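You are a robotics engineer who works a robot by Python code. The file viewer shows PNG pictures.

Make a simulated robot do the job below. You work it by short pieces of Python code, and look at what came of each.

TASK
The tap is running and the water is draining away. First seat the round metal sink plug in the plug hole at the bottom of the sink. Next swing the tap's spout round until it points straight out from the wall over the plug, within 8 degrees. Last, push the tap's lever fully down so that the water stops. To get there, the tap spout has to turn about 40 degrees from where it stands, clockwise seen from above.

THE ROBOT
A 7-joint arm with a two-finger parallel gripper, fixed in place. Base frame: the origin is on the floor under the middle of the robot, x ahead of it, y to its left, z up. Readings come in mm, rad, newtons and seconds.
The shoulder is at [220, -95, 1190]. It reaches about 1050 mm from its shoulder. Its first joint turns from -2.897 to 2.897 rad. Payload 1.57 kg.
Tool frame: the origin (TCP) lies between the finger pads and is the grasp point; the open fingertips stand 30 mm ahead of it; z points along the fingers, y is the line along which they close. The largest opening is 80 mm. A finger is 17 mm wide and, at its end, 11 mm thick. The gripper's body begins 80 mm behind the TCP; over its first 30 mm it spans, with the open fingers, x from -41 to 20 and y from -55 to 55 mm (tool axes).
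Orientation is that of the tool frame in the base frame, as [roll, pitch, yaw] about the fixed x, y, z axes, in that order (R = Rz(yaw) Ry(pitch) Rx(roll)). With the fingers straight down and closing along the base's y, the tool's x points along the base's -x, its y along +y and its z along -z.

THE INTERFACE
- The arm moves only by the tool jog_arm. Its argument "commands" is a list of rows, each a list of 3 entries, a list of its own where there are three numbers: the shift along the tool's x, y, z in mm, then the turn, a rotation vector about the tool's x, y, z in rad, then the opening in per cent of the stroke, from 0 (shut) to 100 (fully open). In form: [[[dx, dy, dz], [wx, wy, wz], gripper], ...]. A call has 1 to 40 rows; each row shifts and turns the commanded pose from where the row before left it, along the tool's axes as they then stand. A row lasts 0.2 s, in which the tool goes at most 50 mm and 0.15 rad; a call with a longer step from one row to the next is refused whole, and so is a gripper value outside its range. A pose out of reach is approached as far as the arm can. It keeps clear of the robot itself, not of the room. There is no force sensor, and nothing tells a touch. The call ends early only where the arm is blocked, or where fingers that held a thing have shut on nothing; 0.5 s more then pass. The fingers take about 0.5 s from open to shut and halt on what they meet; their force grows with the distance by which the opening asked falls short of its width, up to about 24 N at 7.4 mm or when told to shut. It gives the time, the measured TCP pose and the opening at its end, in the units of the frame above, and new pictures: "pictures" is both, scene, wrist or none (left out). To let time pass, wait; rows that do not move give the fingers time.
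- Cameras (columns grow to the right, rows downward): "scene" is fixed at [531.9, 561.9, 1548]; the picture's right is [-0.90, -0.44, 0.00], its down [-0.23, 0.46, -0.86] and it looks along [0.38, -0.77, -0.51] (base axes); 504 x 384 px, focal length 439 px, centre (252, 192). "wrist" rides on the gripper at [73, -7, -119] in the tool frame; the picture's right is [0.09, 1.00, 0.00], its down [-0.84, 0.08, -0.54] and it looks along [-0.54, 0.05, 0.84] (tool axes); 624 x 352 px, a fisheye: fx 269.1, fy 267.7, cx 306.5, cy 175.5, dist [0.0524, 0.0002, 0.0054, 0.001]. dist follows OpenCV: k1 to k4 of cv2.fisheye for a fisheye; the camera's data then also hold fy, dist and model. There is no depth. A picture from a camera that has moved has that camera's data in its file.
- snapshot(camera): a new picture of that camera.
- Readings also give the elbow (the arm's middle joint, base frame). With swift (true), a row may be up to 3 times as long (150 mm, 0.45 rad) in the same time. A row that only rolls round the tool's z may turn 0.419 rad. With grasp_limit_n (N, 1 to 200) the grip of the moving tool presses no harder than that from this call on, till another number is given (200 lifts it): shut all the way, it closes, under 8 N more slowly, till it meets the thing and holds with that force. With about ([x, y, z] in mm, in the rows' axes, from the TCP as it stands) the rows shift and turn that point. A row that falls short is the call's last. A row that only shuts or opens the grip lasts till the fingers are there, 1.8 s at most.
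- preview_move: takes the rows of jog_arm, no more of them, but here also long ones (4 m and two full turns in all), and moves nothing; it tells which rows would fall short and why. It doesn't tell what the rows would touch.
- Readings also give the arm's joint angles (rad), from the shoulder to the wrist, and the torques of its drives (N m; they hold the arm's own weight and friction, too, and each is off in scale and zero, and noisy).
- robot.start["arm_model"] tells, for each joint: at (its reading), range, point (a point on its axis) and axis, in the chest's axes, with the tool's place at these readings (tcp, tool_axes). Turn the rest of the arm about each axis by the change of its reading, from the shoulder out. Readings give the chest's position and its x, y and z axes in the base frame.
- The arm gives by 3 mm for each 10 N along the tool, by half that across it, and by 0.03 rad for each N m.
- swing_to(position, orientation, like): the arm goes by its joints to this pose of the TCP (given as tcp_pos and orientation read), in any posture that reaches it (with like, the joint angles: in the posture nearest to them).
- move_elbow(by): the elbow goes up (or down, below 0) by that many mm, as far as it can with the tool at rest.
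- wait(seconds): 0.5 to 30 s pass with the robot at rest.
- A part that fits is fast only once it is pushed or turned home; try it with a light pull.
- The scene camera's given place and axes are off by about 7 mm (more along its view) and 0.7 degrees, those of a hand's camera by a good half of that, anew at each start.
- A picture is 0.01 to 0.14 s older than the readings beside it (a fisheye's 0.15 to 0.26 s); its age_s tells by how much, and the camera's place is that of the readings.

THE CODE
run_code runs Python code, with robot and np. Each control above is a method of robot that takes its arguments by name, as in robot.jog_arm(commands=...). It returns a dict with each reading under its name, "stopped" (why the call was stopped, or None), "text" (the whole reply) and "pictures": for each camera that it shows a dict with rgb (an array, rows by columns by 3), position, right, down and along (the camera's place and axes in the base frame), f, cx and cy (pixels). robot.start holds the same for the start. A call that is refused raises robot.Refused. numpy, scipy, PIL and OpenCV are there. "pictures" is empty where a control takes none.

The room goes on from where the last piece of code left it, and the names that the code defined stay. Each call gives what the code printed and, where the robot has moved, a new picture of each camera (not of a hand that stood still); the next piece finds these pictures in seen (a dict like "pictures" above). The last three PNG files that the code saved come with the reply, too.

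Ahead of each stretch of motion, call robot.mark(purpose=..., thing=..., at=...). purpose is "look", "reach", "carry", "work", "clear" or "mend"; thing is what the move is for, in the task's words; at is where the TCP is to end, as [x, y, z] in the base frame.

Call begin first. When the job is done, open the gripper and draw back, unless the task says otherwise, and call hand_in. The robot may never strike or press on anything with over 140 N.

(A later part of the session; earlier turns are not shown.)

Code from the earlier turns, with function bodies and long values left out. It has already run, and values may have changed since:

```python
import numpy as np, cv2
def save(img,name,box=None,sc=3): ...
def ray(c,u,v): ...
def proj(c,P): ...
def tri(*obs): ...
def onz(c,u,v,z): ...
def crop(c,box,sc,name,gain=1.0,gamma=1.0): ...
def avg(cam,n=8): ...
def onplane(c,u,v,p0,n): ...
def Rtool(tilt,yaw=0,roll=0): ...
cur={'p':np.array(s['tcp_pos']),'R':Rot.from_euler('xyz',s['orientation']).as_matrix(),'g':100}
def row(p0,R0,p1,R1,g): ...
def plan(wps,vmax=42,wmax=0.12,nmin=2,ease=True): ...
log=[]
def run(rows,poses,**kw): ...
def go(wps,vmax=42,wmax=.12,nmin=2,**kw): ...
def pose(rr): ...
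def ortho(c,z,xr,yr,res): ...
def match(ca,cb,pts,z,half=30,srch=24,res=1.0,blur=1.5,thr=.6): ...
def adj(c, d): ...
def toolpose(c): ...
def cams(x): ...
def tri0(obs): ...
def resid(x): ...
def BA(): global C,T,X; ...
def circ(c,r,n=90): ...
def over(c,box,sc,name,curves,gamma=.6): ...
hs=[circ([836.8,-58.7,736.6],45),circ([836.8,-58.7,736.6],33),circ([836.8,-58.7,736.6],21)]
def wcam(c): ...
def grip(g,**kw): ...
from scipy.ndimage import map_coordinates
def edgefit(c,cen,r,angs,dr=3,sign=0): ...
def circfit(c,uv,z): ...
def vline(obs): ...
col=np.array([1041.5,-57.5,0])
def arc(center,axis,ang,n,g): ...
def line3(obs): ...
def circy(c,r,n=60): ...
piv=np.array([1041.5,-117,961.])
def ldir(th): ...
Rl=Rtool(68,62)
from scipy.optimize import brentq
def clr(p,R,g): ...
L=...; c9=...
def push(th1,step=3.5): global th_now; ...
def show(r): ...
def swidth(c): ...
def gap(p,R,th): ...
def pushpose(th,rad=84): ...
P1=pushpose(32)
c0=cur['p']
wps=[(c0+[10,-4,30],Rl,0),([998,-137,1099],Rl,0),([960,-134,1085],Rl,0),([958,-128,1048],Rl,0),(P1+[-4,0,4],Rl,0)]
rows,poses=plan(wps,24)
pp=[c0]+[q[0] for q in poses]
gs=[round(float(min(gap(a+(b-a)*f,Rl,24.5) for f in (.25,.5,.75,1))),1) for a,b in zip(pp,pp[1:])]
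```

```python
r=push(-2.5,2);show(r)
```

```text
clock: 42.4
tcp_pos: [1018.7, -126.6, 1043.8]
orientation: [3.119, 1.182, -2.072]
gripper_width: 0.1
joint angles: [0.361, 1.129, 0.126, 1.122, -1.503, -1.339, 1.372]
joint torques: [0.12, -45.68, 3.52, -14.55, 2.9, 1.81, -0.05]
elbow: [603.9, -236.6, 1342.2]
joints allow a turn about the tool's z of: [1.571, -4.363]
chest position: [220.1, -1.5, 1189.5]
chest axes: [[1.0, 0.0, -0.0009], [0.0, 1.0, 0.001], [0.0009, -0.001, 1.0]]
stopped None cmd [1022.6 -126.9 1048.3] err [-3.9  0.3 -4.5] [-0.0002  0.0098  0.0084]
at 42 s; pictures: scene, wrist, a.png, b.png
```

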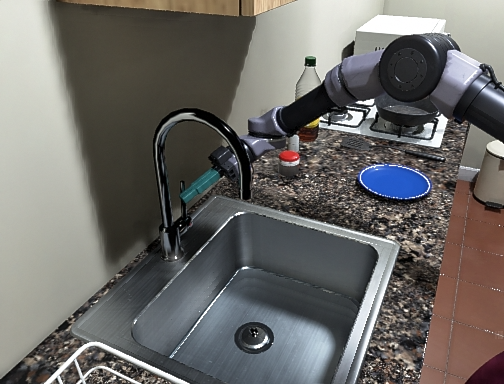

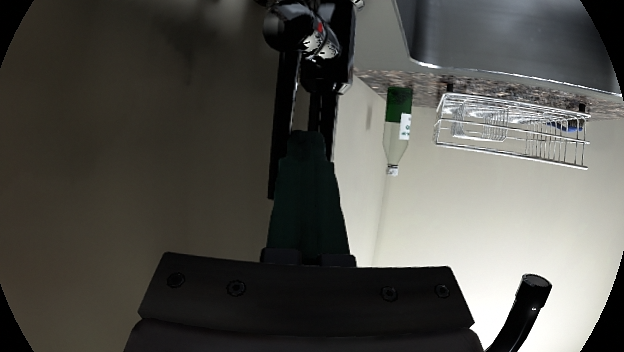

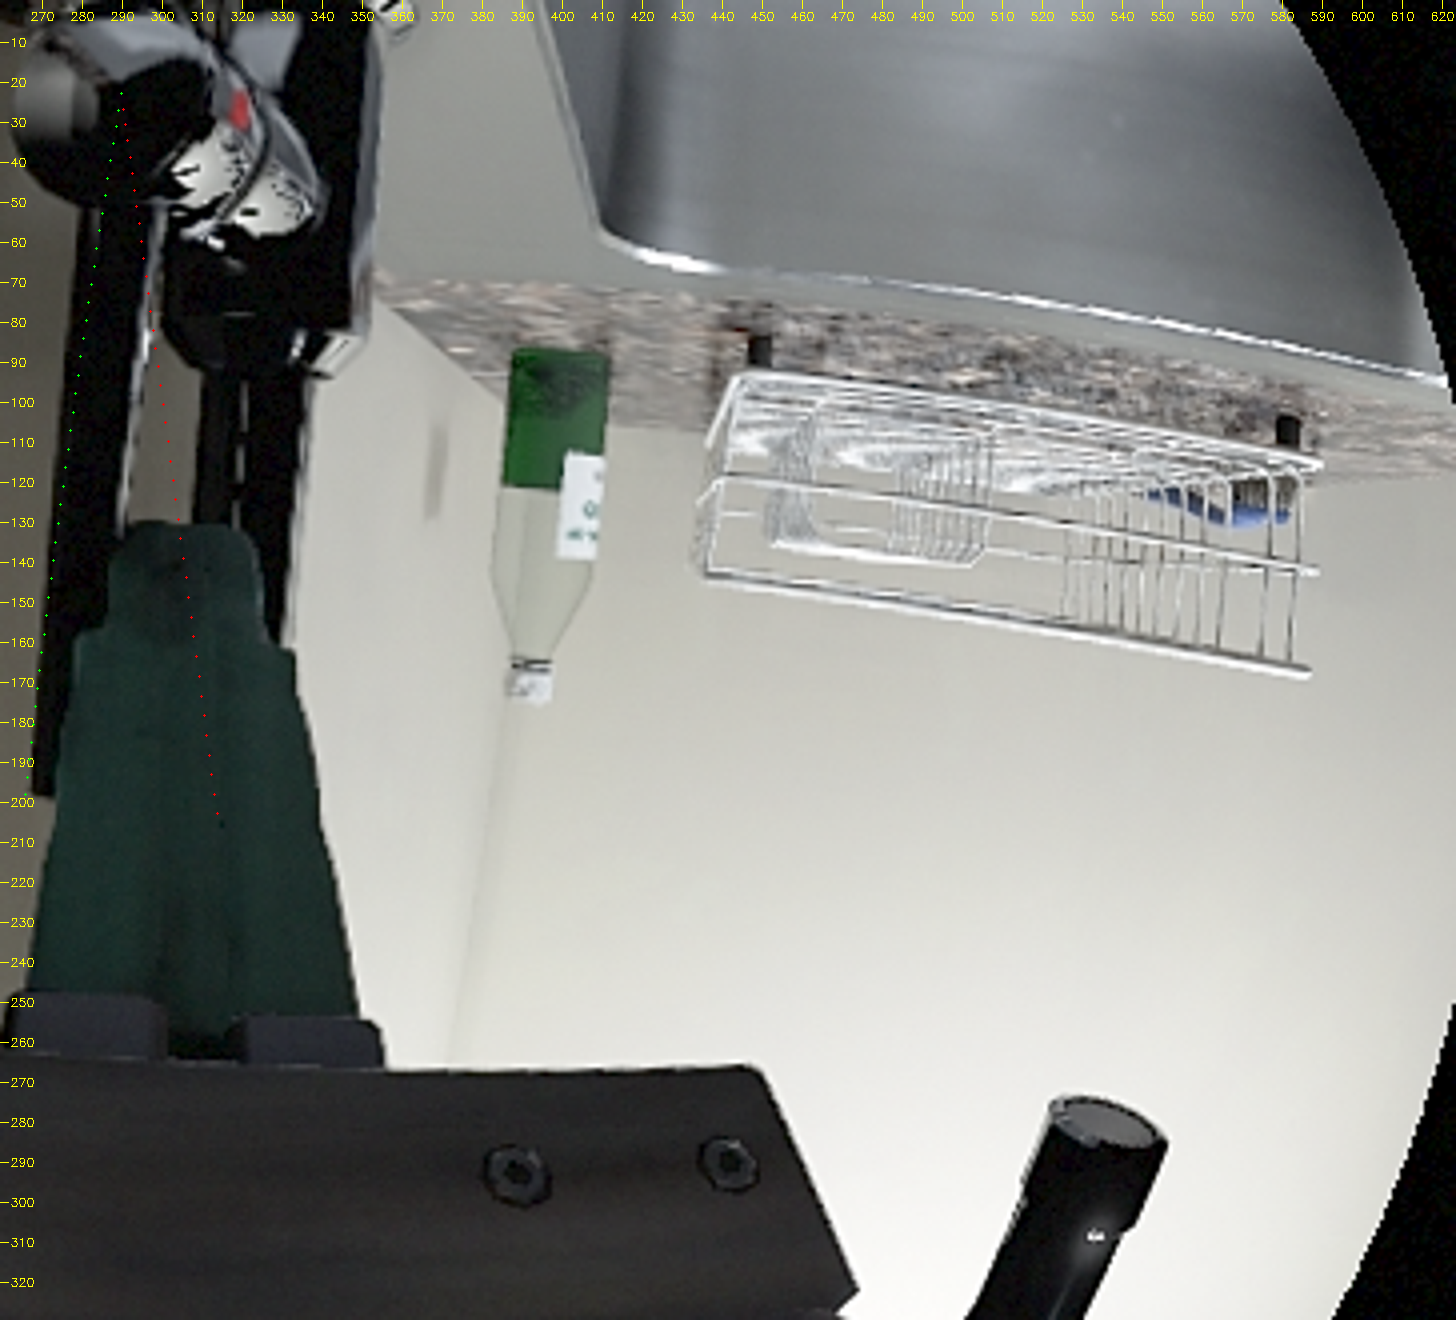

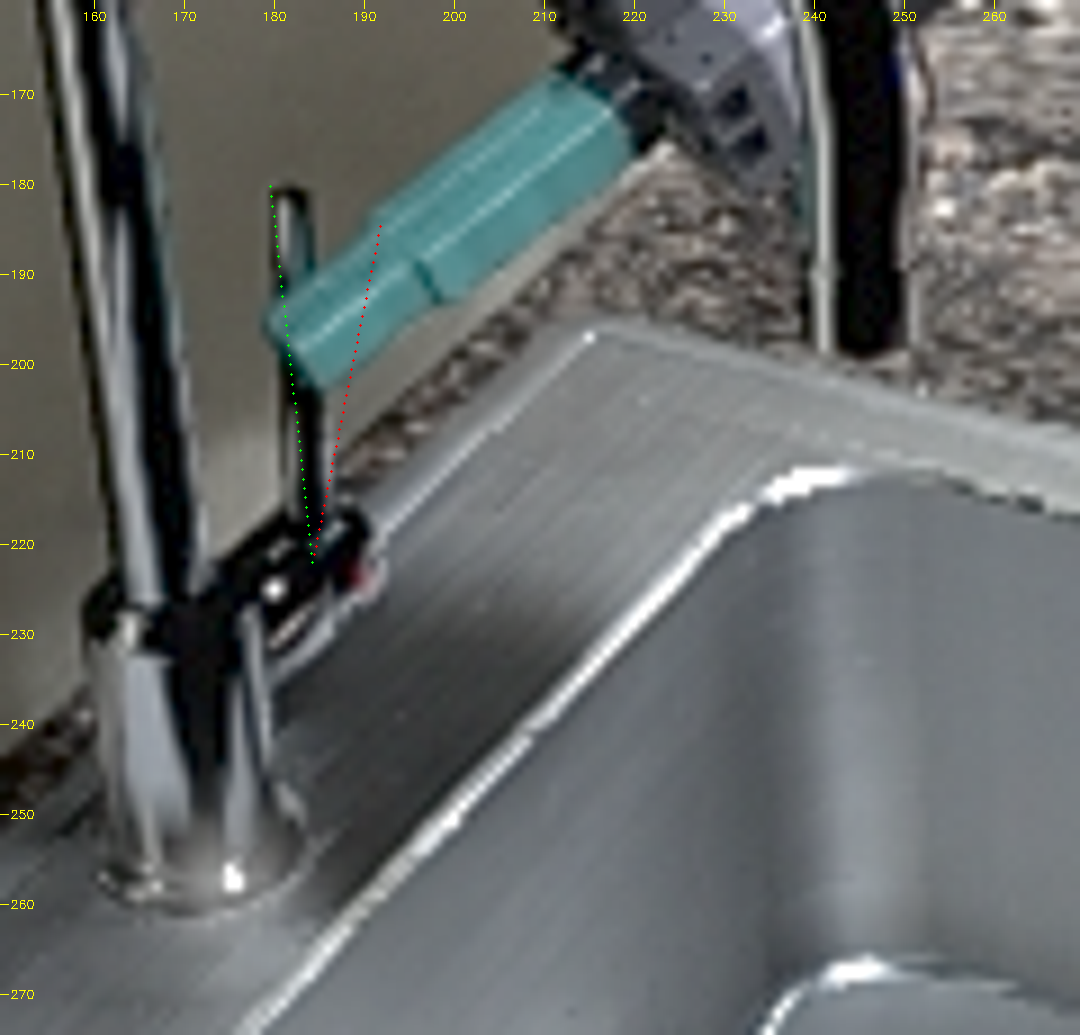

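```python
c0=cur['p'];end=np.array([915.,-255,1120])
wps=[(c0+[-20,-3,0],Rl,0),([972,-180,1075],Rl,10),(end,Rtool(62,58),100)]
rows,poses=plan(wps,34)
print([ (clr(*q).min(),round(gap(q[0],q[1],0))) for q in poses])
robot.mark(purpose='clear',thing="tap's lever",at=list(map(float,end)))
r=go(wps,vmax=34)
Sf=adj(avg('scene',3),X[:6]);Wf=wcam(avg('wrist',2))
def spout(a):
    e=np.array([-np.cos(np.radians(a)),-np.sin(np.radians(a)),0])
    return np.linspace(col+e*191.5+[0,0,1115],col+e*191.5+[0,0,1165],20)
over(Sf,(150,100,290,365),5,'a.png',[L(0),spout(0),spout(8),spout(-8),hs[0]])
over(Wf,(200,0,560,270),4,'b.png',[L(0),spout(0),spout(8),spout(-8)])
crop(Sf,(225,312,285,362),14,'c.png',gamma=.7)
```

```text
[(np.float64(33.0), 7), (np.float64(48.0), 18), (np.float64(77.0), 35), (np.float64(106.0), 61), (np.float64(127.0), 90), (np.float64(128.0), 119), (np.float64(132.0), 142), (np.float64(134.0), 153)]
clock: 45.2
tcp_pos: [914.1, -252.1, 1119.1]
orientation: [3.138, 1.089, -2.129]
gripper_width: 80.0
joint angles: [0.536, 0.853, 0.049, 1.428, -1.543, -1.426, 1.354]
joint torques: [-0.43, -34.55, 1.24, -8.97, 0.5, -0.11, 0.02]
elbow: [525.3, -272.9, 1443.8]
joints allow a turn about the tool's z of: [1.571, -4.363]
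chest position: [220.3, -1.3, 1188.6]
chest axes: [[1.0, 0.0, -0.0011], [0.0, 1.0, 0.0013], [0.0011, -0.0013, 1.0]]
stopped None cmd [ 915. -255. 1120.] err [-0.9  2.9 -0.9] [ 0.0067 -0.0022  0.0035]
at 45 s; pictures: scene, wrist, a.png, b.png, c.png
```

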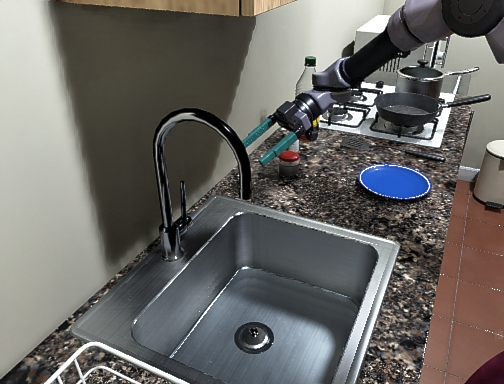

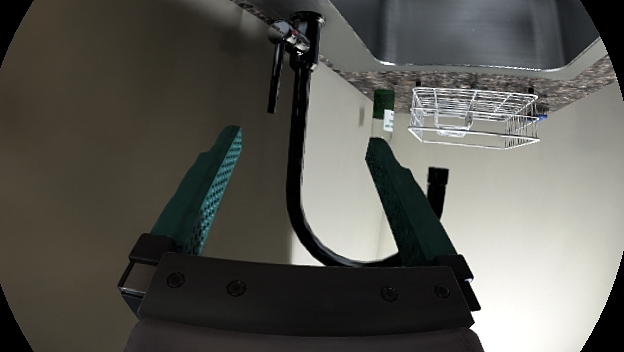

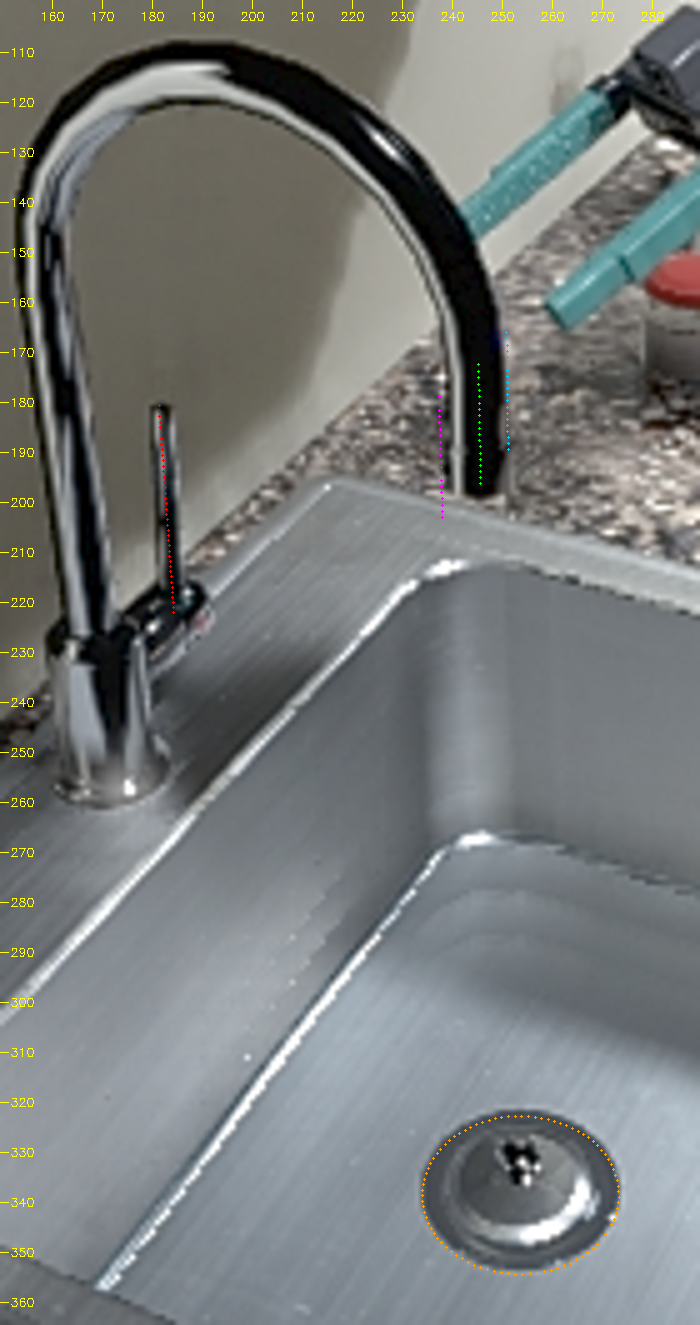

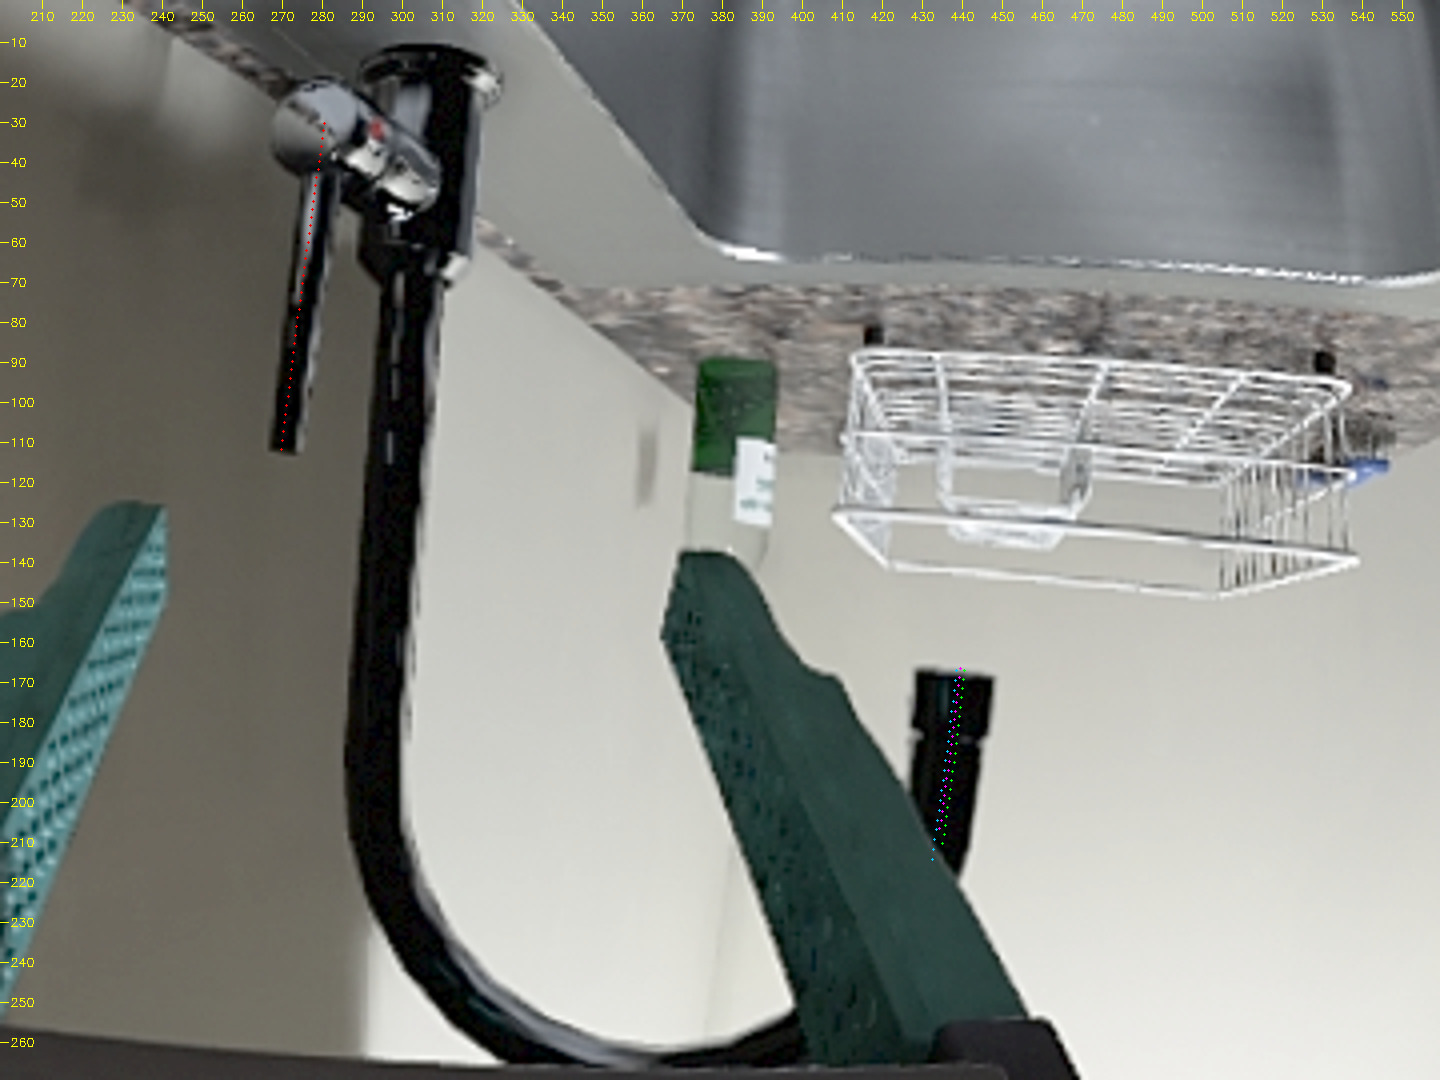

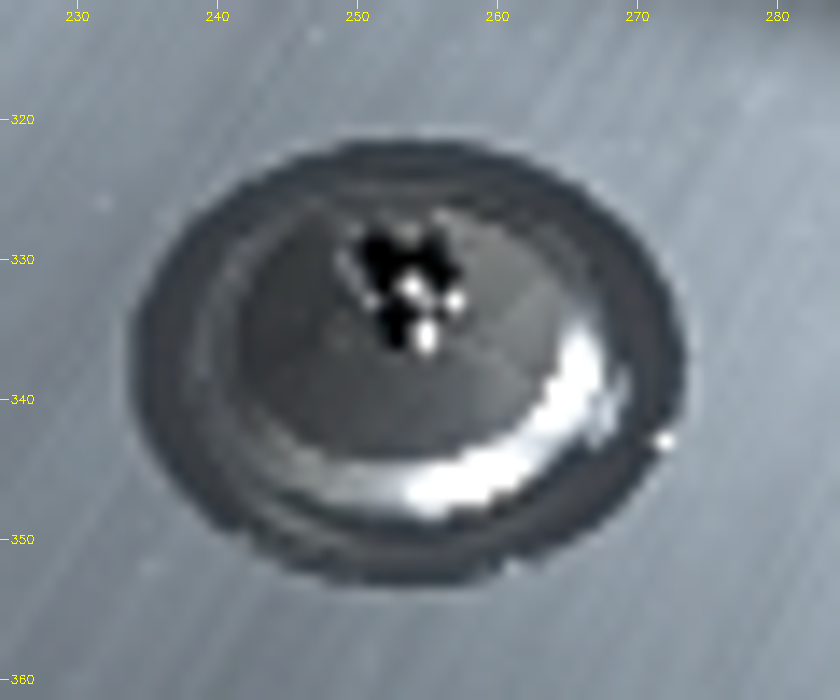

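Request:
hand_in()

```text
Handed in.
```

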